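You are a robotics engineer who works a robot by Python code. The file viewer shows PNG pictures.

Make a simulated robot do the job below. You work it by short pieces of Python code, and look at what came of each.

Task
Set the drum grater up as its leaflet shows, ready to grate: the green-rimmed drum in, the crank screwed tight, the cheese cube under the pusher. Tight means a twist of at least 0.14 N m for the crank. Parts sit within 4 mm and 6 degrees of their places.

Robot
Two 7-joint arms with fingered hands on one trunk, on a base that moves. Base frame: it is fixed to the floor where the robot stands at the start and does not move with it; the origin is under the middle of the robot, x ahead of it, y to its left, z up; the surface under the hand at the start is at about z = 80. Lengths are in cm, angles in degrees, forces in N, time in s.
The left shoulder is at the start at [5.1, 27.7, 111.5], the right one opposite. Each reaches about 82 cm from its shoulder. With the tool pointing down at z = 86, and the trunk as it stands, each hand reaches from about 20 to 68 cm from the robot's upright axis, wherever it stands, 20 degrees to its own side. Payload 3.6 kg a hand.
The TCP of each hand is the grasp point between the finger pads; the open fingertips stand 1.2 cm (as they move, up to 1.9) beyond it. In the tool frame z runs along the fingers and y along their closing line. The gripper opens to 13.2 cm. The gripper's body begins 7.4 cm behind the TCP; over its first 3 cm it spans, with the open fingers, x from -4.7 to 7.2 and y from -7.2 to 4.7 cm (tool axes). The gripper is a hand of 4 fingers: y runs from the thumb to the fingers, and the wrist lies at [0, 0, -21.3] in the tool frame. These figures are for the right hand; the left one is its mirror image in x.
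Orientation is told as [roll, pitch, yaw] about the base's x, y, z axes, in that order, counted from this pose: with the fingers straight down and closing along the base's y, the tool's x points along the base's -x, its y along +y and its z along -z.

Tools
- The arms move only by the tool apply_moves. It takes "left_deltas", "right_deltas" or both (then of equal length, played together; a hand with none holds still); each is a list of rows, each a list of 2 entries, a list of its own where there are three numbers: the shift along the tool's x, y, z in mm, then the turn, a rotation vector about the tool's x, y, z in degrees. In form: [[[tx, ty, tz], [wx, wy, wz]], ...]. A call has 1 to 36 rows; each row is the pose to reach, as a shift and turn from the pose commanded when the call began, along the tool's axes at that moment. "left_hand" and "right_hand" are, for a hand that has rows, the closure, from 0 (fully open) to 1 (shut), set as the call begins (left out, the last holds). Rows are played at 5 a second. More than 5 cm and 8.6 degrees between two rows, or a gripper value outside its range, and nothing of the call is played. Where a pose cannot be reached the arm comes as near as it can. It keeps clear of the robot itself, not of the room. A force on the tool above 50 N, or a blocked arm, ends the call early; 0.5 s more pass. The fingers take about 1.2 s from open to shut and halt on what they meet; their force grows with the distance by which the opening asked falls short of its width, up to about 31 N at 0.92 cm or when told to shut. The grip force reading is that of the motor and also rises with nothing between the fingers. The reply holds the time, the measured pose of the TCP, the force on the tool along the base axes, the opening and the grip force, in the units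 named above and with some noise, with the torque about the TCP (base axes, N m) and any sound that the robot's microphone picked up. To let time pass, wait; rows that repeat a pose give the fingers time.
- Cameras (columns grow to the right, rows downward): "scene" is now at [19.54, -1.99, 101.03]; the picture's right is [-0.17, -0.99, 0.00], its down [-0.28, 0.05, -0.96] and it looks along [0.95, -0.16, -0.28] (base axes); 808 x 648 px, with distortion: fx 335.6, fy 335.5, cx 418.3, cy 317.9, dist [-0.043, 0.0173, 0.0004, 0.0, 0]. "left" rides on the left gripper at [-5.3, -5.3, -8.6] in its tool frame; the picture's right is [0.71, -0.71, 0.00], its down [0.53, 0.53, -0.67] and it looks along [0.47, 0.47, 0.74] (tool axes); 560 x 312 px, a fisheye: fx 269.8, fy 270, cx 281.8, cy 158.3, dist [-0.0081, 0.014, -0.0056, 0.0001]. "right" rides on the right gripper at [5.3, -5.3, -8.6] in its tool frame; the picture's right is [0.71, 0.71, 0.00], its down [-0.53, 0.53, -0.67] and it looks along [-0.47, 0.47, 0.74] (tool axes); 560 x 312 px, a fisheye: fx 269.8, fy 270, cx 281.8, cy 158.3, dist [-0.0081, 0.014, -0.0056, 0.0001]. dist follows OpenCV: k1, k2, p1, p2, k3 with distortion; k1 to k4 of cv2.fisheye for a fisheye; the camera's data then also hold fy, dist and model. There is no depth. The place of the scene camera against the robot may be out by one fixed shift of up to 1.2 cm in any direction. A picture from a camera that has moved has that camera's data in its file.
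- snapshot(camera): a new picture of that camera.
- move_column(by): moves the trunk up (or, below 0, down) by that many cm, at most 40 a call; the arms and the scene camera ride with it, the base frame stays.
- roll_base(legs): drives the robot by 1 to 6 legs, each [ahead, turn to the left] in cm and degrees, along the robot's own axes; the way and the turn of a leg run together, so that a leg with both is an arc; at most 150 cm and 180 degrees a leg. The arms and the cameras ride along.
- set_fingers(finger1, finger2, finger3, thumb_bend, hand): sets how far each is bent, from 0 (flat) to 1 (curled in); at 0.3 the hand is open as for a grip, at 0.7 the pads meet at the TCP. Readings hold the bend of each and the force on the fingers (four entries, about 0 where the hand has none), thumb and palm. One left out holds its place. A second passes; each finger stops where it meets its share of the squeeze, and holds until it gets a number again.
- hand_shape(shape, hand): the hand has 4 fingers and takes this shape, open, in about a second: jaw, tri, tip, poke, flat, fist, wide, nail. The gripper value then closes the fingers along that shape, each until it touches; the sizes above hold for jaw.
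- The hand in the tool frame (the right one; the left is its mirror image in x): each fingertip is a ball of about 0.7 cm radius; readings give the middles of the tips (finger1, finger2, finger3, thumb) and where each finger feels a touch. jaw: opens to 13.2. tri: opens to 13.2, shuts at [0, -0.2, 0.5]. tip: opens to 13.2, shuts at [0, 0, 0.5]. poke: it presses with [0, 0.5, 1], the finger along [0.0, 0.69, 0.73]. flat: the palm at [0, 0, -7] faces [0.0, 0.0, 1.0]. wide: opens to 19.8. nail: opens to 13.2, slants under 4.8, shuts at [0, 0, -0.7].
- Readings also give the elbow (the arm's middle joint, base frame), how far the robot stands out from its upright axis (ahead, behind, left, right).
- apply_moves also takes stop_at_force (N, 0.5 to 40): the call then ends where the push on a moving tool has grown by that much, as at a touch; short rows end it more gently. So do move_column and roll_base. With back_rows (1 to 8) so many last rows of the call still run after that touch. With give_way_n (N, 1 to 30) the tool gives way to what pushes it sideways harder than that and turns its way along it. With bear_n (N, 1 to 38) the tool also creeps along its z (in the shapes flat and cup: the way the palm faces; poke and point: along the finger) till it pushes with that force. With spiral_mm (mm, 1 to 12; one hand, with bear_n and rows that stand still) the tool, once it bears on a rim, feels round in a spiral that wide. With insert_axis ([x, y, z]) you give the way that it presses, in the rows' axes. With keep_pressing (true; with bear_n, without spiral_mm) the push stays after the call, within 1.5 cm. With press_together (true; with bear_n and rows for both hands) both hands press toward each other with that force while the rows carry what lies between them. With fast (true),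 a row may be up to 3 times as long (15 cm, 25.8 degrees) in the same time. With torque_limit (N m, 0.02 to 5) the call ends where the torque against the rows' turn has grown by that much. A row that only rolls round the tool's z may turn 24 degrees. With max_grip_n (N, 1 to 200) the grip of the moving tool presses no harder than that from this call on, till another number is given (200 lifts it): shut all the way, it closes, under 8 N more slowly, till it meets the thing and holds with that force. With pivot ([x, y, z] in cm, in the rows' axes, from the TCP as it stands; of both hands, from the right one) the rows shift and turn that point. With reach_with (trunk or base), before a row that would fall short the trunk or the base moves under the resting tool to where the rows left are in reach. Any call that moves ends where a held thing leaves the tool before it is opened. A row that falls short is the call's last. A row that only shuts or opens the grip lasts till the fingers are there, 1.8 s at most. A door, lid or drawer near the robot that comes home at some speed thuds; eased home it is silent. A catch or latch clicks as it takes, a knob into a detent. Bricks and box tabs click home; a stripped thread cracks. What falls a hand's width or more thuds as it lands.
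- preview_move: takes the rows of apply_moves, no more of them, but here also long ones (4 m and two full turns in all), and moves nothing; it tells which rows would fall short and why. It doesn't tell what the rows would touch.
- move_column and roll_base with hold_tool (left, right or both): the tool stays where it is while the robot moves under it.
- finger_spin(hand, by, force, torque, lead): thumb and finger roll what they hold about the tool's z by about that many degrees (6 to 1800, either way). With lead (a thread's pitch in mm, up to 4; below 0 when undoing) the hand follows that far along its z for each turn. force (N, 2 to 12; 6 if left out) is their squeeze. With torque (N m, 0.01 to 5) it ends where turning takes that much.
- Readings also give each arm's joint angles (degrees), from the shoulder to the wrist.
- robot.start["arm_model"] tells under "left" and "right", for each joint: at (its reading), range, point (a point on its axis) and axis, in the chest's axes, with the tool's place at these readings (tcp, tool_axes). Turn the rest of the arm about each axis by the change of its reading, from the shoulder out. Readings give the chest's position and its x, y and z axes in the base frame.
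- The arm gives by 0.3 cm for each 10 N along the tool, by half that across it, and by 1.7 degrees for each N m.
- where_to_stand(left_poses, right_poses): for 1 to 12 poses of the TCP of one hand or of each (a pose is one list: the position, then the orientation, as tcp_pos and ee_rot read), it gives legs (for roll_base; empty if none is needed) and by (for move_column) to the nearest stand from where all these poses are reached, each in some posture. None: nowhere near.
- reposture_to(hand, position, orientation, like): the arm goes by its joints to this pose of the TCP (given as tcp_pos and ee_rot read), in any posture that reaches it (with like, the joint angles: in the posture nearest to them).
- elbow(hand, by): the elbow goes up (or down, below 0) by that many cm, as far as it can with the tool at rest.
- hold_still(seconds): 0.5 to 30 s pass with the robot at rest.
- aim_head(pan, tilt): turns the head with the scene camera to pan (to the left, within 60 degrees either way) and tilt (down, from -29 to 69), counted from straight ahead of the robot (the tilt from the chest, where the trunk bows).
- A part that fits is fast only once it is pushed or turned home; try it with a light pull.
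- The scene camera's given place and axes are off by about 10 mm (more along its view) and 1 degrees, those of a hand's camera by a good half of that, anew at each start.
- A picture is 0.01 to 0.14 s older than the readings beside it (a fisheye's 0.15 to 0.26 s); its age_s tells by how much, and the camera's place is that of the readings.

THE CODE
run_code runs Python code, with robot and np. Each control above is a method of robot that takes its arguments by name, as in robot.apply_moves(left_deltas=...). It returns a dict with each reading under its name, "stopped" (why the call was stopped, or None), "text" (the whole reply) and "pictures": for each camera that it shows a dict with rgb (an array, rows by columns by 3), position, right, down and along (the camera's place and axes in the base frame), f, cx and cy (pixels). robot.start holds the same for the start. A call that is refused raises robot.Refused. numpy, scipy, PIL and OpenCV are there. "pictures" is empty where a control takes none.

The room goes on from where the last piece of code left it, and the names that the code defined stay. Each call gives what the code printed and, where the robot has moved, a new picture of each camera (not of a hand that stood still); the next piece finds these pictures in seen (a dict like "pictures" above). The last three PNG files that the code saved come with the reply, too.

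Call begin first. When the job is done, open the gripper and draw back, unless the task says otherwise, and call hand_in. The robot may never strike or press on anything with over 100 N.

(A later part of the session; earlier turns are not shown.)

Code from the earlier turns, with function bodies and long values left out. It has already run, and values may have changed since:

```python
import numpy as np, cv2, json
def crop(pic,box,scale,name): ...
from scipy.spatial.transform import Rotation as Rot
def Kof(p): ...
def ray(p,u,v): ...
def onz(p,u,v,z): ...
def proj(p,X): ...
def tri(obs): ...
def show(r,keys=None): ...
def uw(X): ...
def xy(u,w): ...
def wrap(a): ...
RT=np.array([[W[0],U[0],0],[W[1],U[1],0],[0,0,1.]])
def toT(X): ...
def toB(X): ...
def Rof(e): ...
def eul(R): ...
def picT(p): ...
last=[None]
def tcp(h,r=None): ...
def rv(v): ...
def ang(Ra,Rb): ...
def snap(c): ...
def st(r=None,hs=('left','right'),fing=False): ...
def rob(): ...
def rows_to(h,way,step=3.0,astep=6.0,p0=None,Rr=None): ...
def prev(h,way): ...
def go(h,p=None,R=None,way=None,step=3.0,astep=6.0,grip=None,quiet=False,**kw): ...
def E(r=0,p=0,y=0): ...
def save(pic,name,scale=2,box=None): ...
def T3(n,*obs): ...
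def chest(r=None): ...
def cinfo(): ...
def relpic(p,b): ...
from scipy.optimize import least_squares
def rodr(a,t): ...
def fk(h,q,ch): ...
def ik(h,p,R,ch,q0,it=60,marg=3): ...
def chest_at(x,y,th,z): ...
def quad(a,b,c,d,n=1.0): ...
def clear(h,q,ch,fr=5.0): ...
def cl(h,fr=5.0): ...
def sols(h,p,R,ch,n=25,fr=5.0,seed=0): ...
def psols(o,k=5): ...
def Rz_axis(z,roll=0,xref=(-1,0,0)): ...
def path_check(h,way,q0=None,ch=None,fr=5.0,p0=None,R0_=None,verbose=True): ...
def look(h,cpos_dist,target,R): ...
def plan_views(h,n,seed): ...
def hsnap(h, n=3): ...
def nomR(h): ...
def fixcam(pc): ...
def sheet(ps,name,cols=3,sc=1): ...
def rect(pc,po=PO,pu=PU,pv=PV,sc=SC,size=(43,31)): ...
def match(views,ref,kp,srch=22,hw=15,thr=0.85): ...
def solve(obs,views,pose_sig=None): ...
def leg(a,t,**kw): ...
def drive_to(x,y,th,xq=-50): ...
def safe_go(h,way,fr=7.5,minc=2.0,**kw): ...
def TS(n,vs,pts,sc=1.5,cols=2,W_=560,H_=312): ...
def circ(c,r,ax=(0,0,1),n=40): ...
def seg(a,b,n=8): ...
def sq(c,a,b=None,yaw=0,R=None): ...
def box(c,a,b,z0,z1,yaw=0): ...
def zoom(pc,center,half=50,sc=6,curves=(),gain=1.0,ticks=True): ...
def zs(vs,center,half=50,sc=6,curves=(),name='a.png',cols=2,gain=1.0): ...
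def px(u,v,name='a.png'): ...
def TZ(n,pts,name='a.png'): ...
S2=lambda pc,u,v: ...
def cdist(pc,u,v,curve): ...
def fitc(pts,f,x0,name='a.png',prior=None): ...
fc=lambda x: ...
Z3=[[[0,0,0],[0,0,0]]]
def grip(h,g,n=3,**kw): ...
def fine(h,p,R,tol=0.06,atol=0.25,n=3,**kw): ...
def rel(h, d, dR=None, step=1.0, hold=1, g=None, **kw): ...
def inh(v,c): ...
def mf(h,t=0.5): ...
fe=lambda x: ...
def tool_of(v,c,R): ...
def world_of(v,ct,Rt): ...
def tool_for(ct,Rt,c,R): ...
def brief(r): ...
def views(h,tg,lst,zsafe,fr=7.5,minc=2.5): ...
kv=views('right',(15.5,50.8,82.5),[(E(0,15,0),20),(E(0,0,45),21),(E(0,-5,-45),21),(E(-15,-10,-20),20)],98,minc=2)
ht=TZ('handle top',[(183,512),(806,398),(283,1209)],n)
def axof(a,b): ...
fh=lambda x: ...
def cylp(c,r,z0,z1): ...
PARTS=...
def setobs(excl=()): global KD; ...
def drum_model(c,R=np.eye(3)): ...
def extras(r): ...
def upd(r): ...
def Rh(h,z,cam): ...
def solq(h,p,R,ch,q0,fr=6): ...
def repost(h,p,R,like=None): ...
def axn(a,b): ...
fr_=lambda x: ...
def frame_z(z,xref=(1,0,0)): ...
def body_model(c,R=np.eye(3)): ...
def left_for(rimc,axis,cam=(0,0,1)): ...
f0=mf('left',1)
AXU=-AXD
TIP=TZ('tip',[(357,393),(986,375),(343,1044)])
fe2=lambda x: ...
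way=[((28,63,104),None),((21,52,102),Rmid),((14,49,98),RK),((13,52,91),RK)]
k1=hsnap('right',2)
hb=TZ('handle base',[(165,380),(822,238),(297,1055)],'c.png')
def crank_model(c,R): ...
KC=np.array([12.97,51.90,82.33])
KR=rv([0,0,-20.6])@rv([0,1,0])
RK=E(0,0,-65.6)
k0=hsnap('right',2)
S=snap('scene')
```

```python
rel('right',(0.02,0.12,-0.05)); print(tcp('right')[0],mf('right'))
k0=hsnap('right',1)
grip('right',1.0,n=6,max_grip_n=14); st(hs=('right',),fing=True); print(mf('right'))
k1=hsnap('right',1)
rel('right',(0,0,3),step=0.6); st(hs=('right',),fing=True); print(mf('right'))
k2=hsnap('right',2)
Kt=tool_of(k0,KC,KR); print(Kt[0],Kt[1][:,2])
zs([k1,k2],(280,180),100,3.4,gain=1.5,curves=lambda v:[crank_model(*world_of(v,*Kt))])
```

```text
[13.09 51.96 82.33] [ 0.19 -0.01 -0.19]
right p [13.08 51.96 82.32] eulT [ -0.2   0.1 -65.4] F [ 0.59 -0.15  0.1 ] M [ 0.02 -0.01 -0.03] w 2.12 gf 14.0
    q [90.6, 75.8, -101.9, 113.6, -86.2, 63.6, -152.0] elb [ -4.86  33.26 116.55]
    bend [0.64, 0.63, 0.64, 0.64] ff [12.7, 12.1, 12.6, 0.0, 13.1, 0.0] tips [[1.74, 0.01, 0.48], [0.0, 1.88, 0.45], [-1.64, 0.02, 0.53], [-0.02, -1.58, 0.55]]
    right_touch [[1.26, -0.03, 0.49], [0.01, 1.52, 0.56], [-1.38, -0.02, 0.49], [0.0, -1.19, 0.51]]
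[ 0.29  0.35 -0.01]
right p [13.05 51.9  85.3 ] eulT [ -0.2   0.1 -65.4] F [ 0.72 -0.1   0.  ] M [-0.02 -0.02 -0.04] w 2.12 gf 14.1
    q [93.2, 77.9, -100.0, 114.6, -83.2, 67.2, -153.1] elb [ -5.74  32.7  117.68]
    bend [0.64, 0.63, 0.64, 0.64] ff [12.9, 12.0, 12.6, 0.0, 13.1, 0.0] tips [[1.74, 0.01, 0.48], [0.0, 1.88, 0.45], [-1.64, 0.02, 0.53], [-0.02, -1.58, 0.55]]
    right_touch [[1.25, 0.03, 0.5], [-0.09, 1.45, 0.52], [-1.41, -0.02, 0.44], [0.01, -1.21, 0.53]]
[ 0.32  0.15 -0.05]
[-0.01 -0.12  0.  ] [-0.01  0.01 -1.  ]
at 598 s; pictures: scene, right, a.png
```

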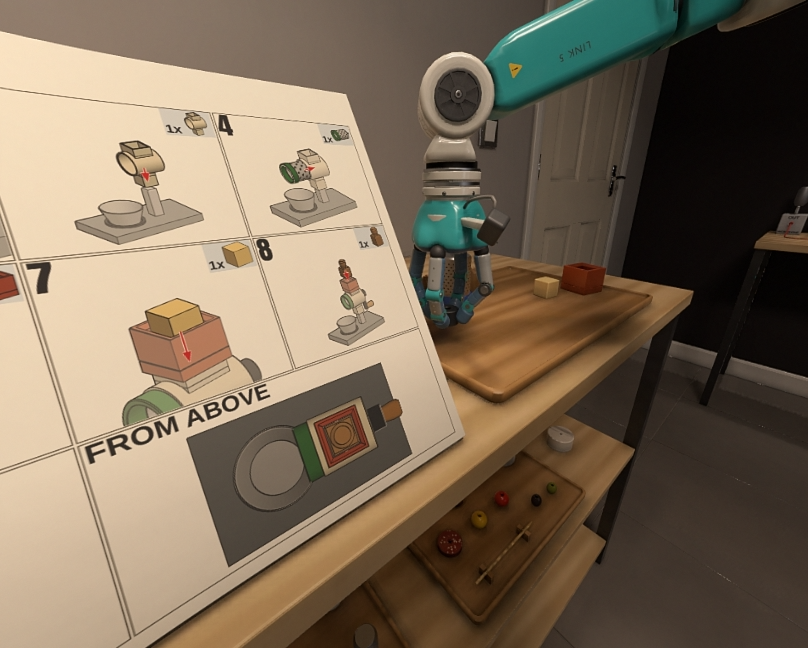

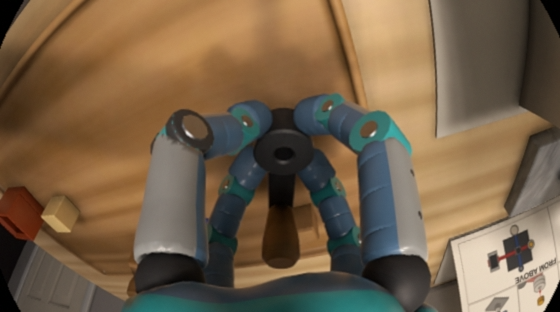

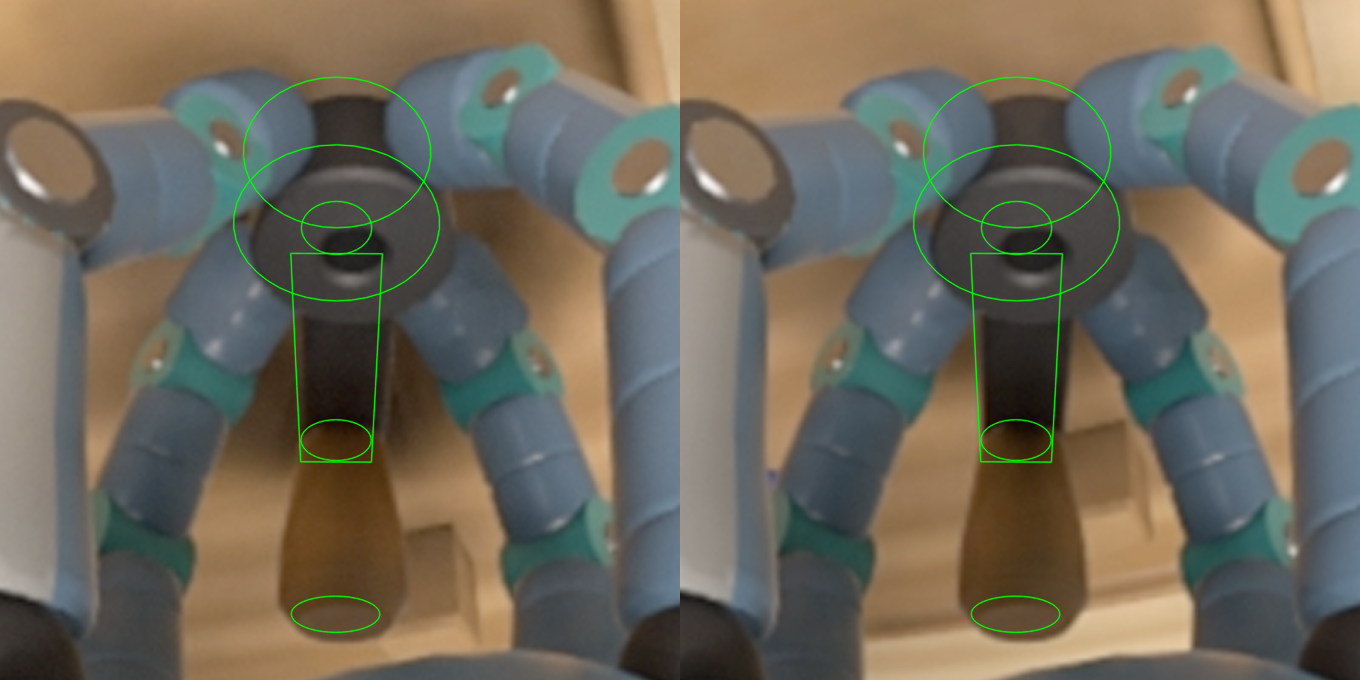

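```python
PARTS.pop('crank',None); setobs()
Rs0=Rh('right',(0,1,0),(0.17,0,1))
Rmid=tcp('right')[1]@Rot.from_rotvec(0.45*Rot.from_matrix(tcp('right')[1].T@Rs0).as_rotvec()).as_matrix()
way=[((12,48,98),None),((8,52,110),Rmid),((4,62,116),Rs0),((4,74,115),Rs0)]
e,w,q=path_check('right',way,fr=6.5); r=prev('right',way)
assert min(w.values())>1.5 and 'every row' in r['text']
go('right',way=way,step=2.5); print(cl('right',6.5)); print(tcp('left')[0],mf('left',1)-f0)
S=snap('scene'); d=tcp('right')[0]-S['position']; print(d)
upd(robot.aim_head(pan=float(np.degrees(np.arctan2(d[1],d[0]))),tilt=-29))
```

```text
path err 0.0 {'up': 28.8, 'fore': 6.3, 'hand': 5.8, 'cam': 6.2, 'fing': 3.6} q [ 101.   92.  -92.  135.   34.   33. -149.]
every row is in reach
right fingertips at the last pose, as now bent (base frame): [[102.0, 18.2, 116.0], [101.9, 18.4, 113.4], [100.9, 20.7, 114.0], [101.1, 20.3, 116.3]]
right p [  3.83  74.08 114.76] eulT [ -90.2   35.5 -179.9] F [-0.14  0.17 -0.9 ] M [ 0.01 -0.03 -0.02] w 2.15 gf 14.3
    q [101.4, 92.7, -93.0, 135.4, 34.4, 33.1, -149.9] elb [-13.1   29.75 120.58]
{'up': 30.2, 'fore': 12.4, 'hand': 10.3, 'cam': 16.8, 'fing': 8.0}
[29.46 85.22 93.06] [0.04 1.04 0.  ]
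[15.84 -3.36 16.25]
at 607 s; pictures: scene, right
```

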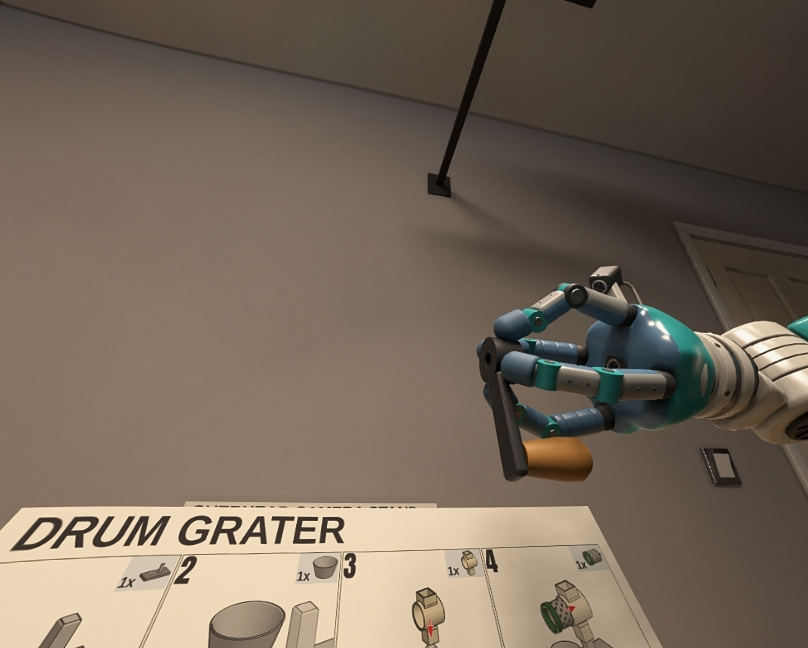

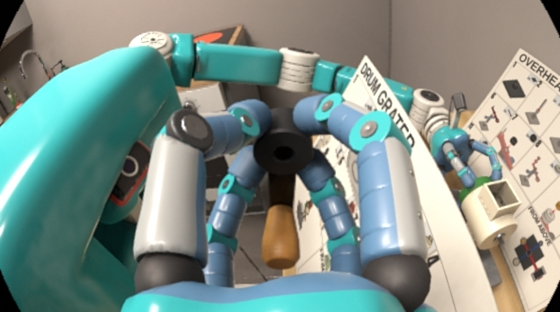

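```python
def ssnap(h='right',n=2):
    ims=[]
    for i in range(n):
        upd(robot.hold_still(seconds=0.5)); pc=snap('scene'); ims.append(pc['rgb'].astype(np.float32))
    pc=dict(pc); pc['rgb']=(np.mean(ims,0)+.5).astype(np.uint8); pc['tp'],pc['tR']=tcp(h); pc['h']='scene'; pc['q']=last[0][h+'_joint angles']; return pc
def roll(h,deg,step=20,**kw):
    n=int(np.ceil(abs(deg)/step)); rows=[[[0,0,0],[0,0,deg*(i+1)/n]] for i in range(n)]
    return upd(robot.apply_moves(**{h+'_deltas':rows+[rows[-1]]},**kw))
ks=[ssnap()]
for i in range(4):
    roll('right',72); ks.append(ssnap()); print(ks[-1]['tp'],ks[-1]['tR'][:,2],ks[-1]['q'],cl('right',6.5))
zs(ks,lambda v:v['tp']+v['tR']@np.array([-1.9,1.9,0.2])+[0,0.4,-0.9],90,3.4,gain=1.7,cols=3)
```

```text
[  3.95  74.1  114.99] [0. 1. 0.] [113.5, 91.9, -107.2, 135.2, 39.9, 35.2, -83.7] {'up': 30.6, 'fore': 12.4, 'hand': 10.3, 'cam': 7.7, 'fing': 7.4}
[  3.99  74.08 114.96] [0.   1.   0.01] [123.6, 90.3, -119.8, 135.0, 44.9, 38.0, -17.7] {'up': 31.0, 'fore': 12.4, 'hand': 10.2, 'cam': 4.3, 'fing': 7.8}
[  4.01  74.04 115.05] [0.   1.   0.01] [126.5, 89.8, -123.1, 134.8, 46.1, 39.0, 53.4] {'up': 31.0, 'fore': 12.4, 'hand': 10.2, 'cam': 14.4, 'fing': 9.2}
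[  3.97  74.   114.9 ] [0.   1.   0.01] [128.5, 89.1, -125.7, 134.6, 46.7, 40.0, 124.4] {'up': 31.3, 'fore': 12.5, 'hand': 10.4, 'cam': 20.1, 'fing': 9.3}
at 618 s; pictures: scene, right, a.png
```

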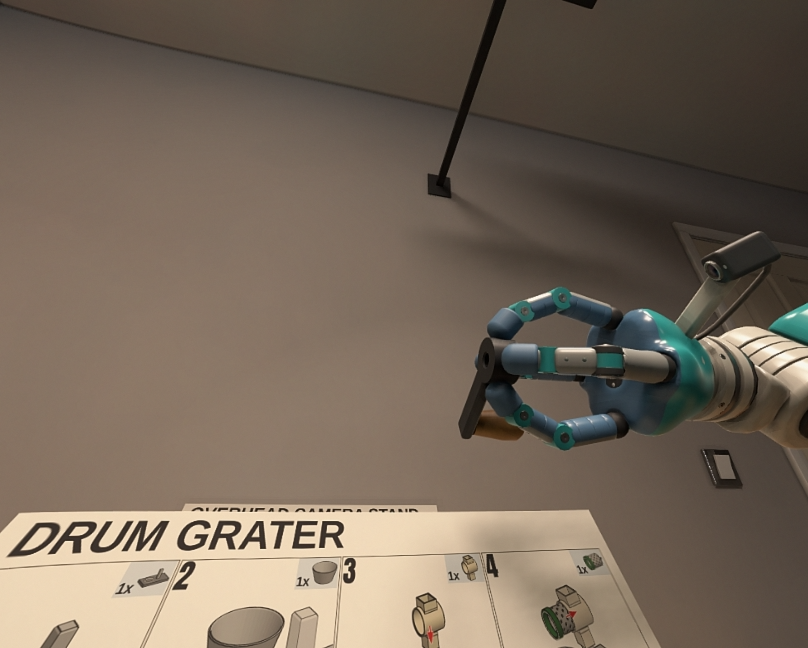

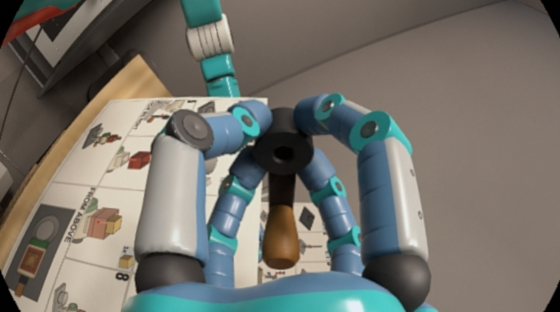

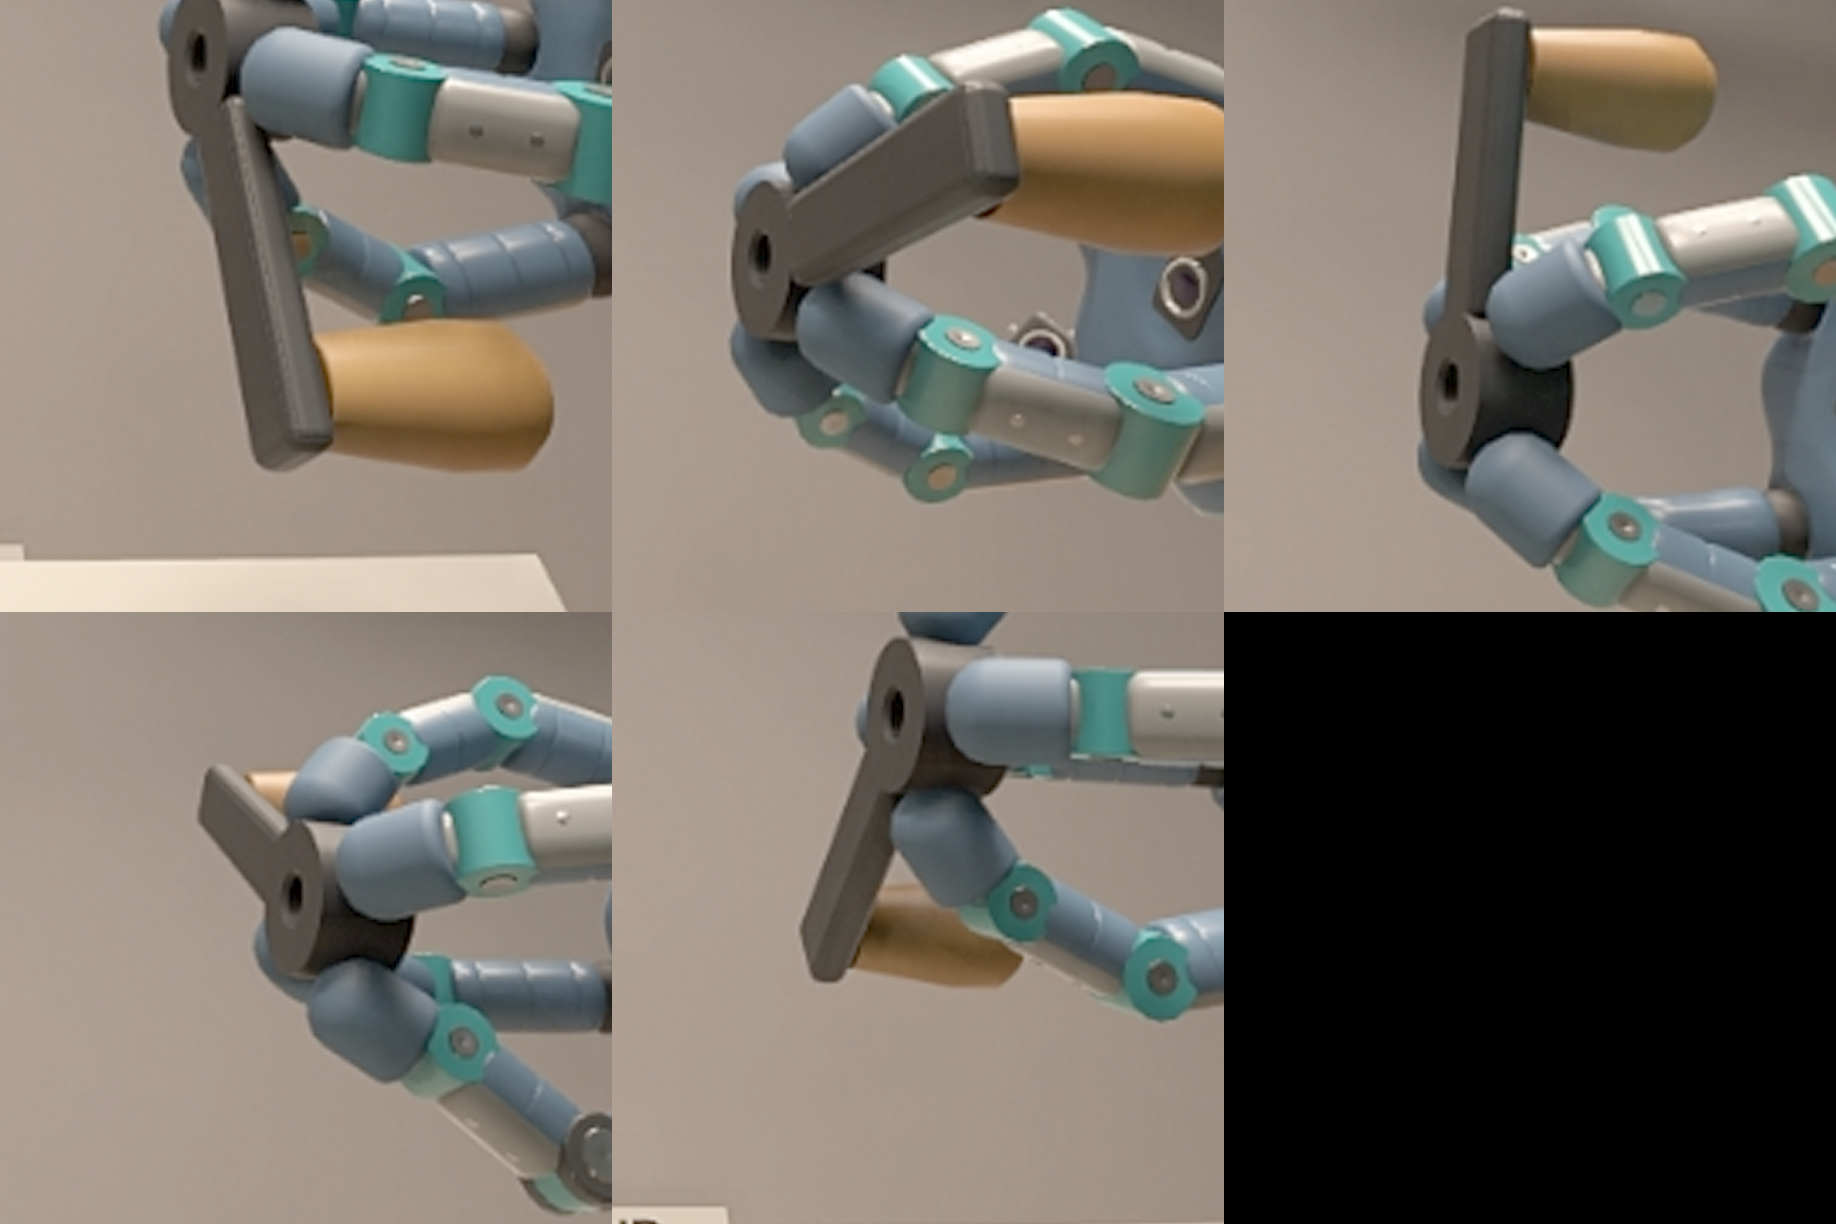

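```python
hp=[px(*a) for a in [(197,52),(760,255),(1448,381),(292,892),(893,710)]]
ap=[px(*a) for a in [(274,448),(966,140),(1479,25),(202,793),(807,951)]]
def shifted(v,d): return dict(v,position=v['position']+d)
def res(x):
    o=[]
    for P_,pts in((x[0:3],hp),(x[3:6],ap)):
        for v,u_,v_ in pts: o+=list(proj(shifted(v,x[6:9]),v['tp']+v['tR']@P_)[0]-[u_,v_])
    return np.r_[o,x[6:9]/1.5,(x[2]-1.6)/0.02]
r_=least_squares(res,[0,0.2,1.6,-4.6,4.6,1.5,0,0,0]); x=r_.x; print(x,np.sqrt(np.mean(r_.fun[:20]**2))); print(r_.fun[:20])
d=x[3:6]-x[:3]; print(np.linalg.norm(d[:2]),np.degrees(np.arctan2(d[1],d[0])),np.degrees(np.arctan2(d[2],np.hypot(d[0],d[1]))))
SH=x[6:9].copy(); HT=x[:3].copy(); aang=np.degrees(np.arctan2(d[1],d[0]))
def crank_model(c,R):
    L=[[circ((0,0,0),1.38),circ((0,0,0),0.47),circ((0,0,-1.6),1.38),circ((0,0,-1.6),0.47)],[sq((3.85,0,-1.5),5.3,1.35),sq((3.85,0,-.8),5.3,1.35)],[circ((5.8,0,-.7),0.65),circ((5.8,0,1.9),1.02),circ((5.8,0,2.85),0.72)]]
    return [[np.array(c)+l@R.T for l in g] for g in L]
def Kframe(tilt_a=0,tilt_b=0): return rv([0,0,aang])@np.diag([1,-1,-1.])@rv([tilt_b,tilt_a,0])
Kt=(HT+Kframe()@np.array([0,0,1.6]),Kframe())
ks2=[shifted(v,SH) for v in ks]; k3=hsnap('right',2)
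zs(ks2+[k3],lambda v:v['tp']+v['tR']@np.array([-1.7,1.7,0.]),90,3.4,gain=1.7,cols=3,curves=lambda v:crank_model(*world_of(v,*Kt)),name='b.png')
```

```text
[ 0.05  0.12  1.6  -4.28  4.38  1.53 -0.39  0.09 -0.67] 0.8701761479364323
[-0.91  1.25 -0.56  0.2  -0.2   1.36  0.36  0.05  0.93  1.52 -0.95 -0.8   0.65 -1.52  0.97  0.13 -0.08 -1.28 -0.28 -0.49]
6.069206416520367 135.5404814957426 -0.6755738539481669
at 619 s; pictures: scene, b.png
```

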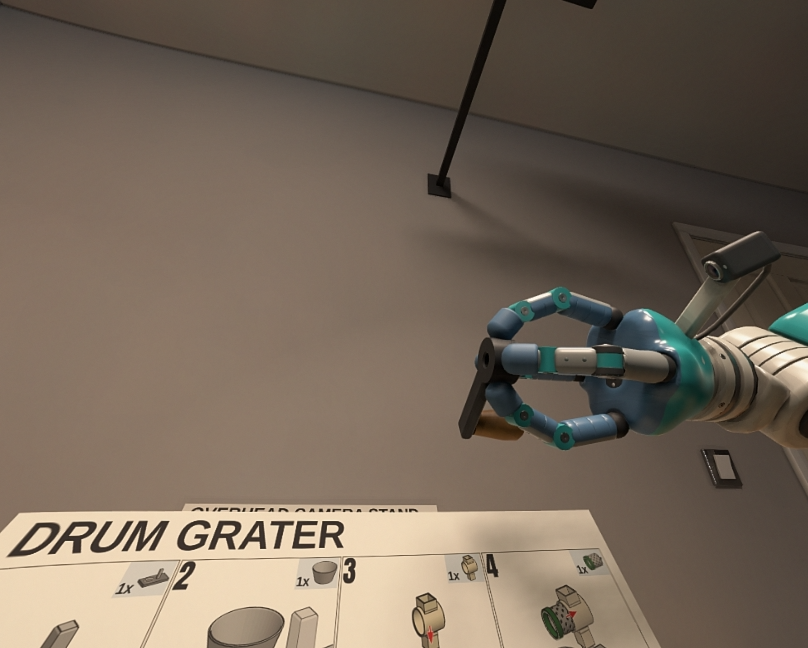

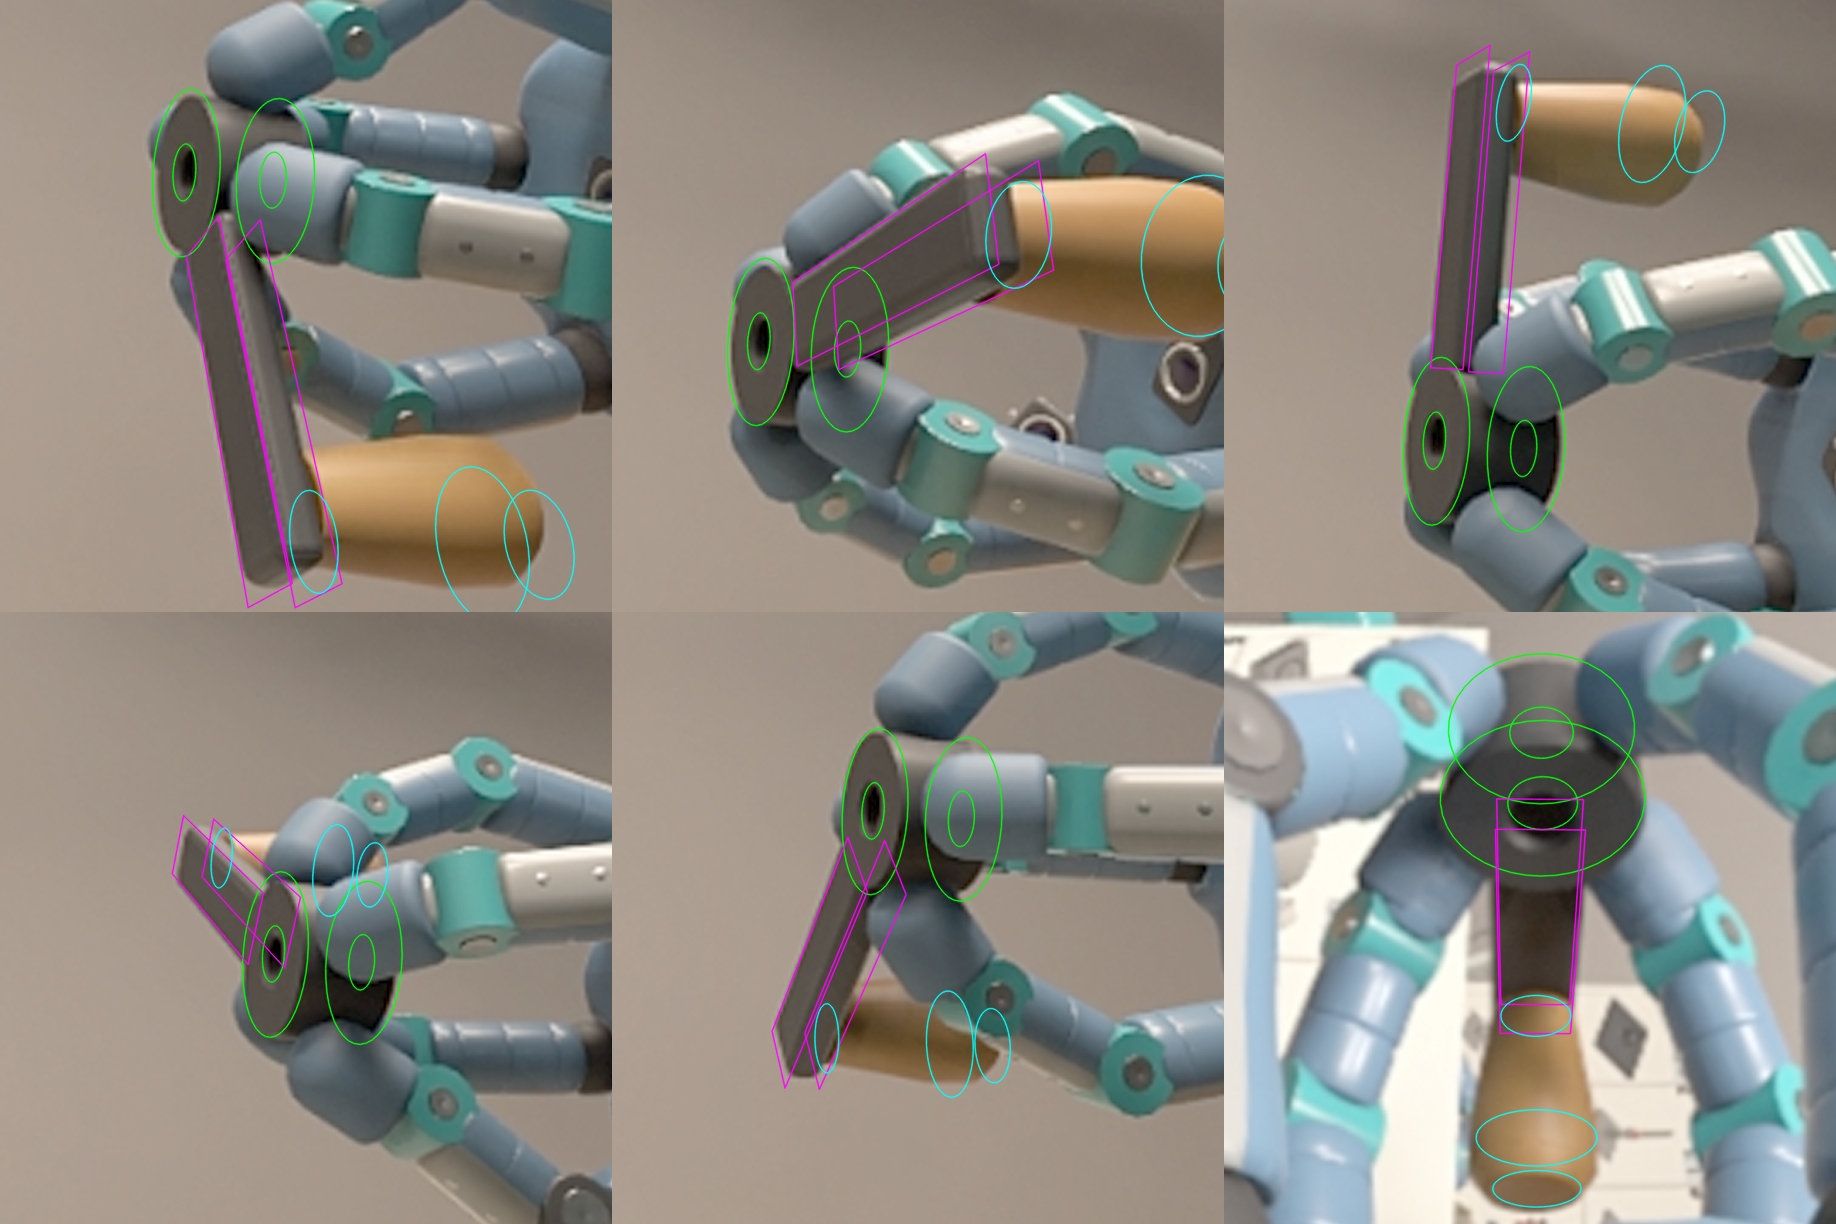

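```python
HT=np.array([0.05,0.13,1.4])
rel('right',(0,-6,3),step=2)
roll('right',-288); st(hs=('right',))
Rst=Rh('right',AXU,(0.15,0,1))
def right_for(holec,R): return np.array(holec)-R@HT
pA=right_for(TIP-AXU*4.3,Rst)
way=[((16,58,118),Rst),((29.4,62,112),Rst),((29.4,67,96),Rst),(pA,Rst)]
e,w,q=path_check('right',way,fr=6); r=prev('right',way)
assert min(w.values())>1.5 and 'every row' in r['text']
go('right',way=way,step=2.5); fine('right',pA,Rst); print(cl('right',6)); st(); print(mf('left',1)-f0)
k1=hsnap('right',2)
Kt=(HT+[0,0,-1.6],Kframe())
zs([k1],(280,110),80,6,gain=1.3,curves=[[circ(TIP,0.27,AXU),circ(TIP+AXU*1.43,0.4,AXU),circ(TIP+AXU*1.43,1,AXU),circ(TIP+AXU*1.43,3.07,AXU)],crank_model(*world_of(k1,*Kt))[0]])
```

```text
right p [  3.97  68.04 117.97] eulT [-90.4  35.5 179.7] F [-0.06 -0.63 -1.4 ] M [-0.01 -0.01  0.  ] w 2.17 gf 14.2
    q [100.8, 102.7, -90.1, 130.4, 24.7, 45.1, -135.7] elb [-18.17  28.76 120.73]
path err 0.0 {'up': 14.1, 'fore': 3.6, 'hand': 4.3, 'cam': 12.5, 'fing': 4.2} q [  75.   45.  -94.   50.   20.   75. -153.]
every row is in reach
right fingertips at the last pose, as now bent (base frame): [[108.6, -6.7, 94.0], [108.5, -6.5, 91.5], [107.4, -4.2, 92.0], [107.6, -4.6, 94.3]]
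right p [29.22 69.68 92.92] eulT [ -90.1   36.3 -179.5] F [-0.34 -0.51  0.  ] M [-0.02 -0.01 -0.01] w 2.18 gf 14.0
    q [76.8, 45.6, -97.3, 51.6, 23.3, 74.9, -154.5] elb [  3.85  43.36 105.35]
{'up': 14.3, 'fore': 3.9, 'hand': 4.6, 'cam': 12.7, 'fing': 6.0}
left p [29.46 85.22 93.09] eulT [-90.7 -45.    0.4] F [-0.03  0.67 -1.6 ] M [ 0.05 -0.03 -0.03] w 5.69 gf 18.4
    q [64.3, 30.1, -58.4, 55.9, -16.6, 55.3, -144.5] elb [  4.92 120.4   97.91]
right p [29.44 70.   92.96] eulT [ -89.9   36.5 -179.4] F [-0.73  0.33 -0.9 ] M [ 0.01  0.02 -0.03] w 2.18 gf 13.9
    q [76.8, 45.3, -97.1, 51.7, 23.1, 74.2, -154.6] elb [  3.83  43.37 105.62]
[-0.24  0.59 -0.58]
at 634 s; pictures: scene, right, a.png
```

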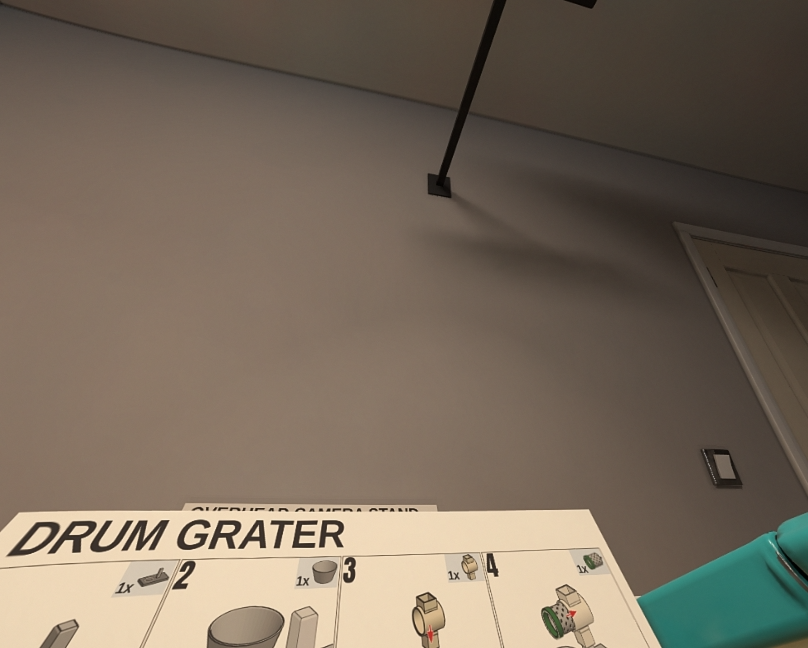

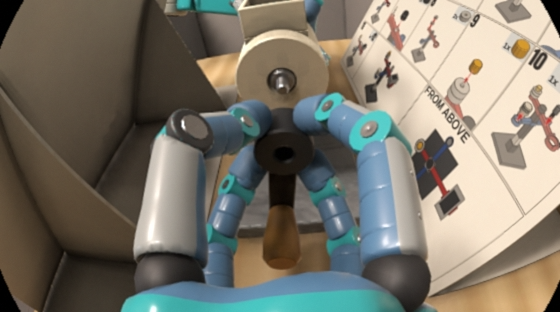

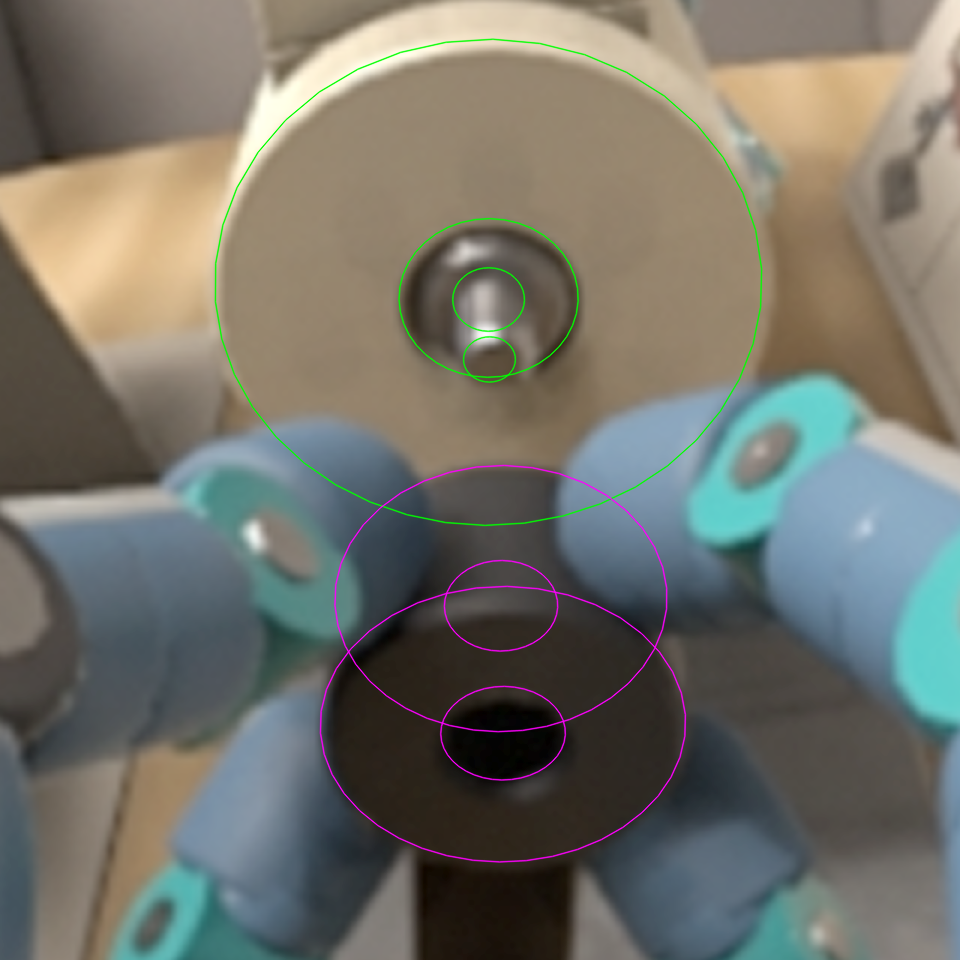

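```python
TIP=TIP+[0.04,0,-0.02]
def hole(): p,R=tcp('right'); return p+R@HT
fR0=mf('right',1); fL0=RT.T@np.array(last[0]['left_mean force']); print(fR0,fL0)
pA=right_for(TIP-AXU*0.7,Rst)
go('right',pA,Rst,step=0.8,stop_at_force=3,quiet=True); fine('right',pA,Rst,tol=0.05,n=4); print(hole()-TIP)
r=rel('right',AXU*1.5,step=0.1,stop_at_force=3); st(); 
def rep(t=1):
    r=upd(robot.hold_still(seconds=t)); p,R=tcp('right'); pl=tcp('left')[0]
    print('hole-tip',hole()-TIP,'FR',RT.T@np.array(r['right_mean force'])-fR0,'FL',RT.T@np.array(r['left_mean force'])-fL0,'MR',RT.T@np.array(r['right_wrist_torque']),'ML',RT.T@np.array(r['left_wrist_torque']),'L',pl,'j7',r['right_joint angles'][6])
rep()
k1=hsnap('right',1)
zs([k1],(280,130),80,6,gain=1.3,curves=[[circ(TIP+AXU*1.43,1,AXU),circ(TIP+AXU*1.43,3.07,AXU)],crank_model(*world_of(k1,*Kt))[0]])
```

```text
[ 0.13 -0.16 -0.45] [-0.02  0.54 -1.52]
[ 0.09 -0.77 -0.13]
  * NOTE stopped in row 13 (right hand) : the force on the tool changed by as much as was asked; the commanded pose now lies on the row's line, as far along as the tool got
STOPPED: stopped in row 13 (right hand): the force on the tool changed by as much as was asked; the commanded pose now lies on the row's line, as far along as the tool got
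left p [29.46 85.37 93.08] eulT [-90.5 -44.9   0.4] F [ 0.15  0.59 -2.3 ] M [ 0.09 -0.02 -0.03] w 5.72 gf 18.1
    q [64.2, 30.2, -58.4, 55.9, -16.7, 55.3, -144.4] elb [  4.53 120.62  98.08]
right p [29.37 74.4  92.96] eulT [ -90.    36.3 -179.4] F [-0.4  -1.14  0.2 ] M [-0.01  0.01  0.03] w 2.13 gf 14.1
    q [77.2, 42.3, -94.9, 53.9, 22.2, 68.7, -154.3] elb [  4.55  44.83 105.28]
hole-tip [-0.    0.15 -0.07] FR [-0.36 -0.39  0.97] FL [ 0.06  0.15 -0.28] MR [ 0.03  0.01 -0.01] ML [ 0.12  0.03 -0.06] L [29.46 85.38 93.07] j7 -154.4
at 645 s; pictures: scene, right, a.png
```

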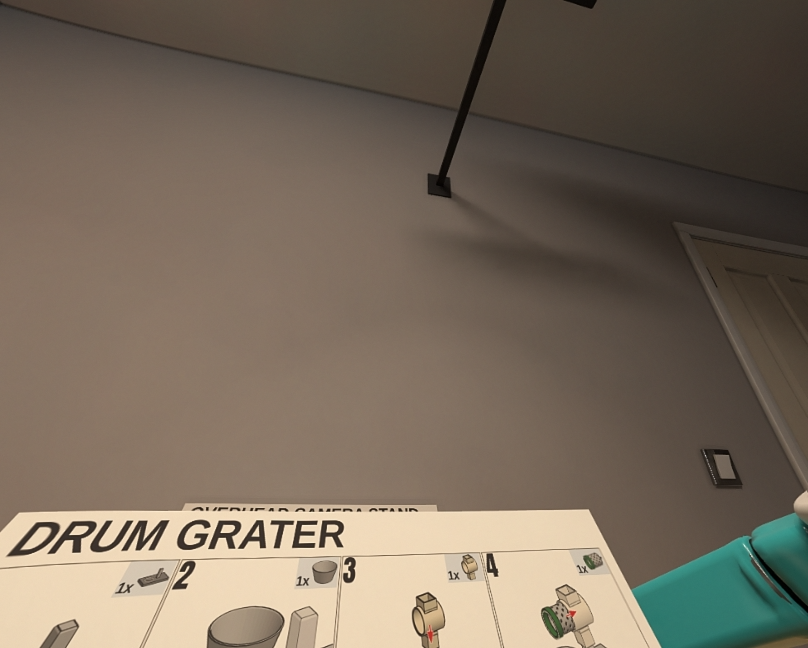

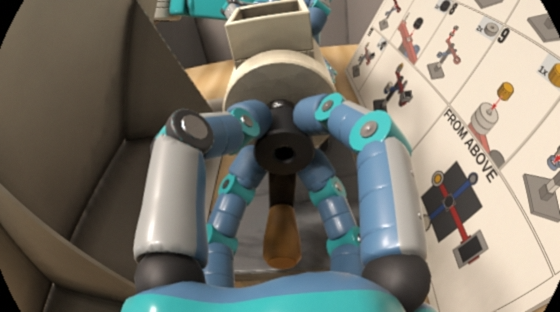

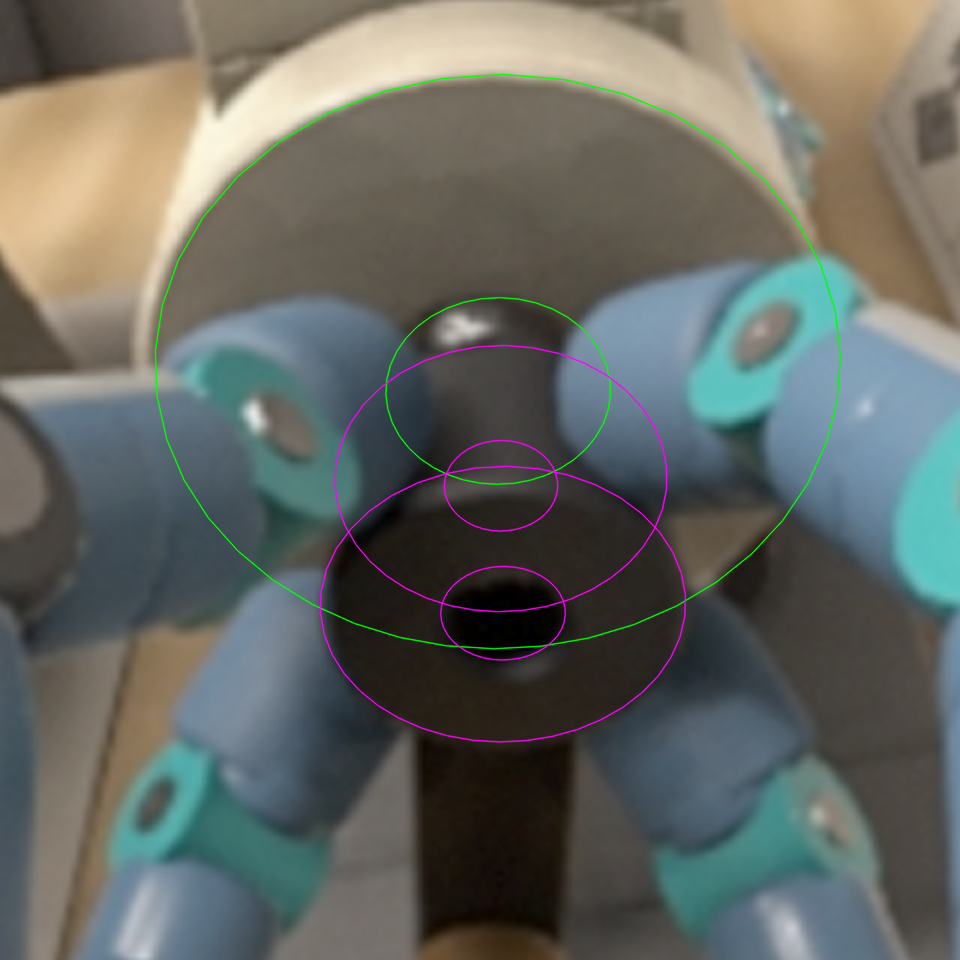

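```python
def depth(): return float((hole()-TIP)@AXU-(tcp('left')[0][1]-85.22))
rel('right',(0,0,0.1)); rep(); print(depth())
r=upd(robot.apply_moves(right_deltas=Z3*8,bear_n=5)); rep(); print(depth())
```

```text
hole-tip [0.1  0.02 0.12] FR [-0.08 -0.52  0.75] FL [-0.12 -0.09 -0.06] MR [-0.03  0.03 -0.02] ML [ 0.06 -0.04  0.01] L [29.46 85.37 93.08] j7 -154.3
-0.13780295692463418
hole-tip [-0.04  1.08  0.02] FR [-0.68 -3.33  1.57] FL [ 0.09  2.68 -0.39] MR [0.04 0.02 0.02] ML [ 0.07 -0.03  0.  ] L [29.69 85.36 93.2 ] j7 -154.3
0.9399924403893261
at 650 s; pictures: scene, right
```

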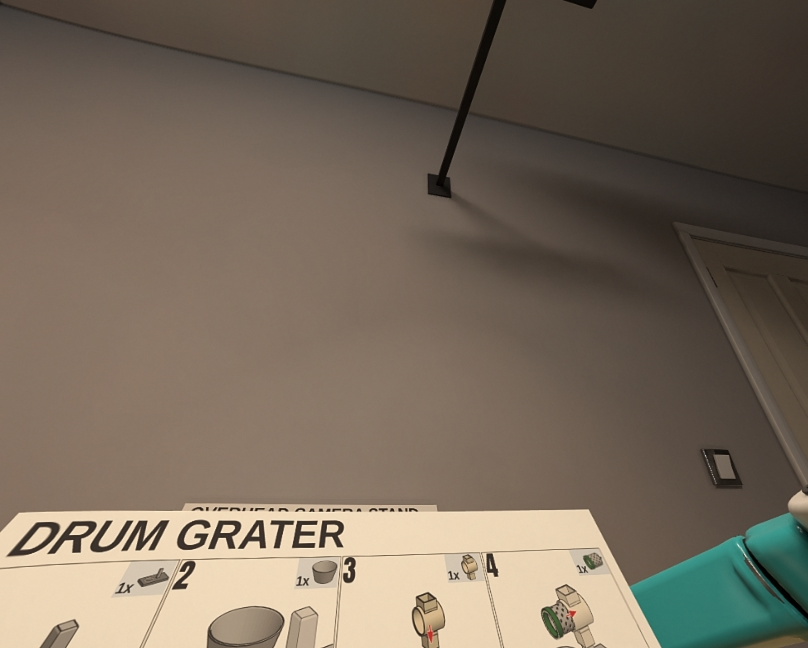

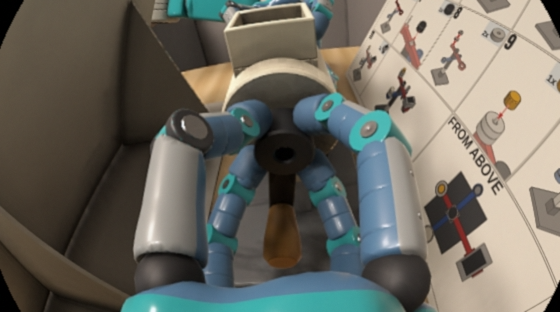

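```python
def tq(n=4):
    a=[];b=[];f=[];g=[]
    for i in range(n):
        r=upd(robot.hold_still(seconds=0.5)); a.append(RT.T@np.array(r['right_wrist_torque'])); b.append(RT.T@np.array(r['left_wrist_torque'])); f.append(RT.T@np.array(r['right_mean force'])-fR0); g.append(RT.T@np.array(r['left_mean force'])-fL0)
    print('depth %.2f'%depth(),'off',hole()-TIP,'MR',np.mean(a,0),'ML',np.mean(b,0),'FR',np.mean(f,0),'FL',np.mean(g,0),'L',tcp('left')[0],'j7',r['right_joint angles'][6],'cl',min(cl('right',5.5).values()))
    return np.mean(a,0)
def screw(deg,tl=0.12,bear=4,step=9,**kw):
    n=int(np.ceil(abs(deg)/step)); rows=[[[0,0,0],[0,0,deg*(i+1)/n]] for i in range(n)]
    a=dict(right_deltas=rows,torque_limit=tl,pivot=[float(HT[0]),float(HT[1]),0.6],**kw)
    if bear: a['bear_n']=bear
    R1=tcp('right')[1]; r=upd(robot.apply_moves(**a)); print('turned %.1f'%Rot.from_matrix(R1.T@tcp('right')[1]).as_rotvec(degrees=True)[2],end=' '); return r
setobs(('body','base'))
tq()
for i in range(2):
    r=screw(45); tq()
    if r['stopped']: break
k1=hsnap('right',1); save(k1,'a.png',4,(180,40,380,280))
```

```text
depth 0.94 off [-0.04  1.08  0.02] MR [0.03 0.01 0.02] ML [ 0.11  0.   -0.01] FR [-0.64 -3.45  1.62] FL [ 0.1   2.57 -0.47] L [29.69 85.36 93.2 ] j7 -154.3 cl 6.4
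turned 44.9 depth 0.92 off [0.06 1.1  0.03] MR [ 0.04 -0.04  0.01] ML [ 0.1   0.03 -0.03] FR [-0.27 -4.31  1.25] FL [-0.26  3.52 -0.41] L [29.7 85.4 93.2] j7 -111.6 cl 6.5
turned 45.2 depth 0.98 off [0.01 1.13 0.08] MR [ 0.05 -0.03  0.01] ML [0.09 0.02 0.01] FR [-0.44 -3.25  1.2 ] FL [ 0.    3.01 -0.38] L [29.69 85.37 93.2 ] j7 -68.4 cl 3.2
at 660 s; pictures: scene, right, a.png
```

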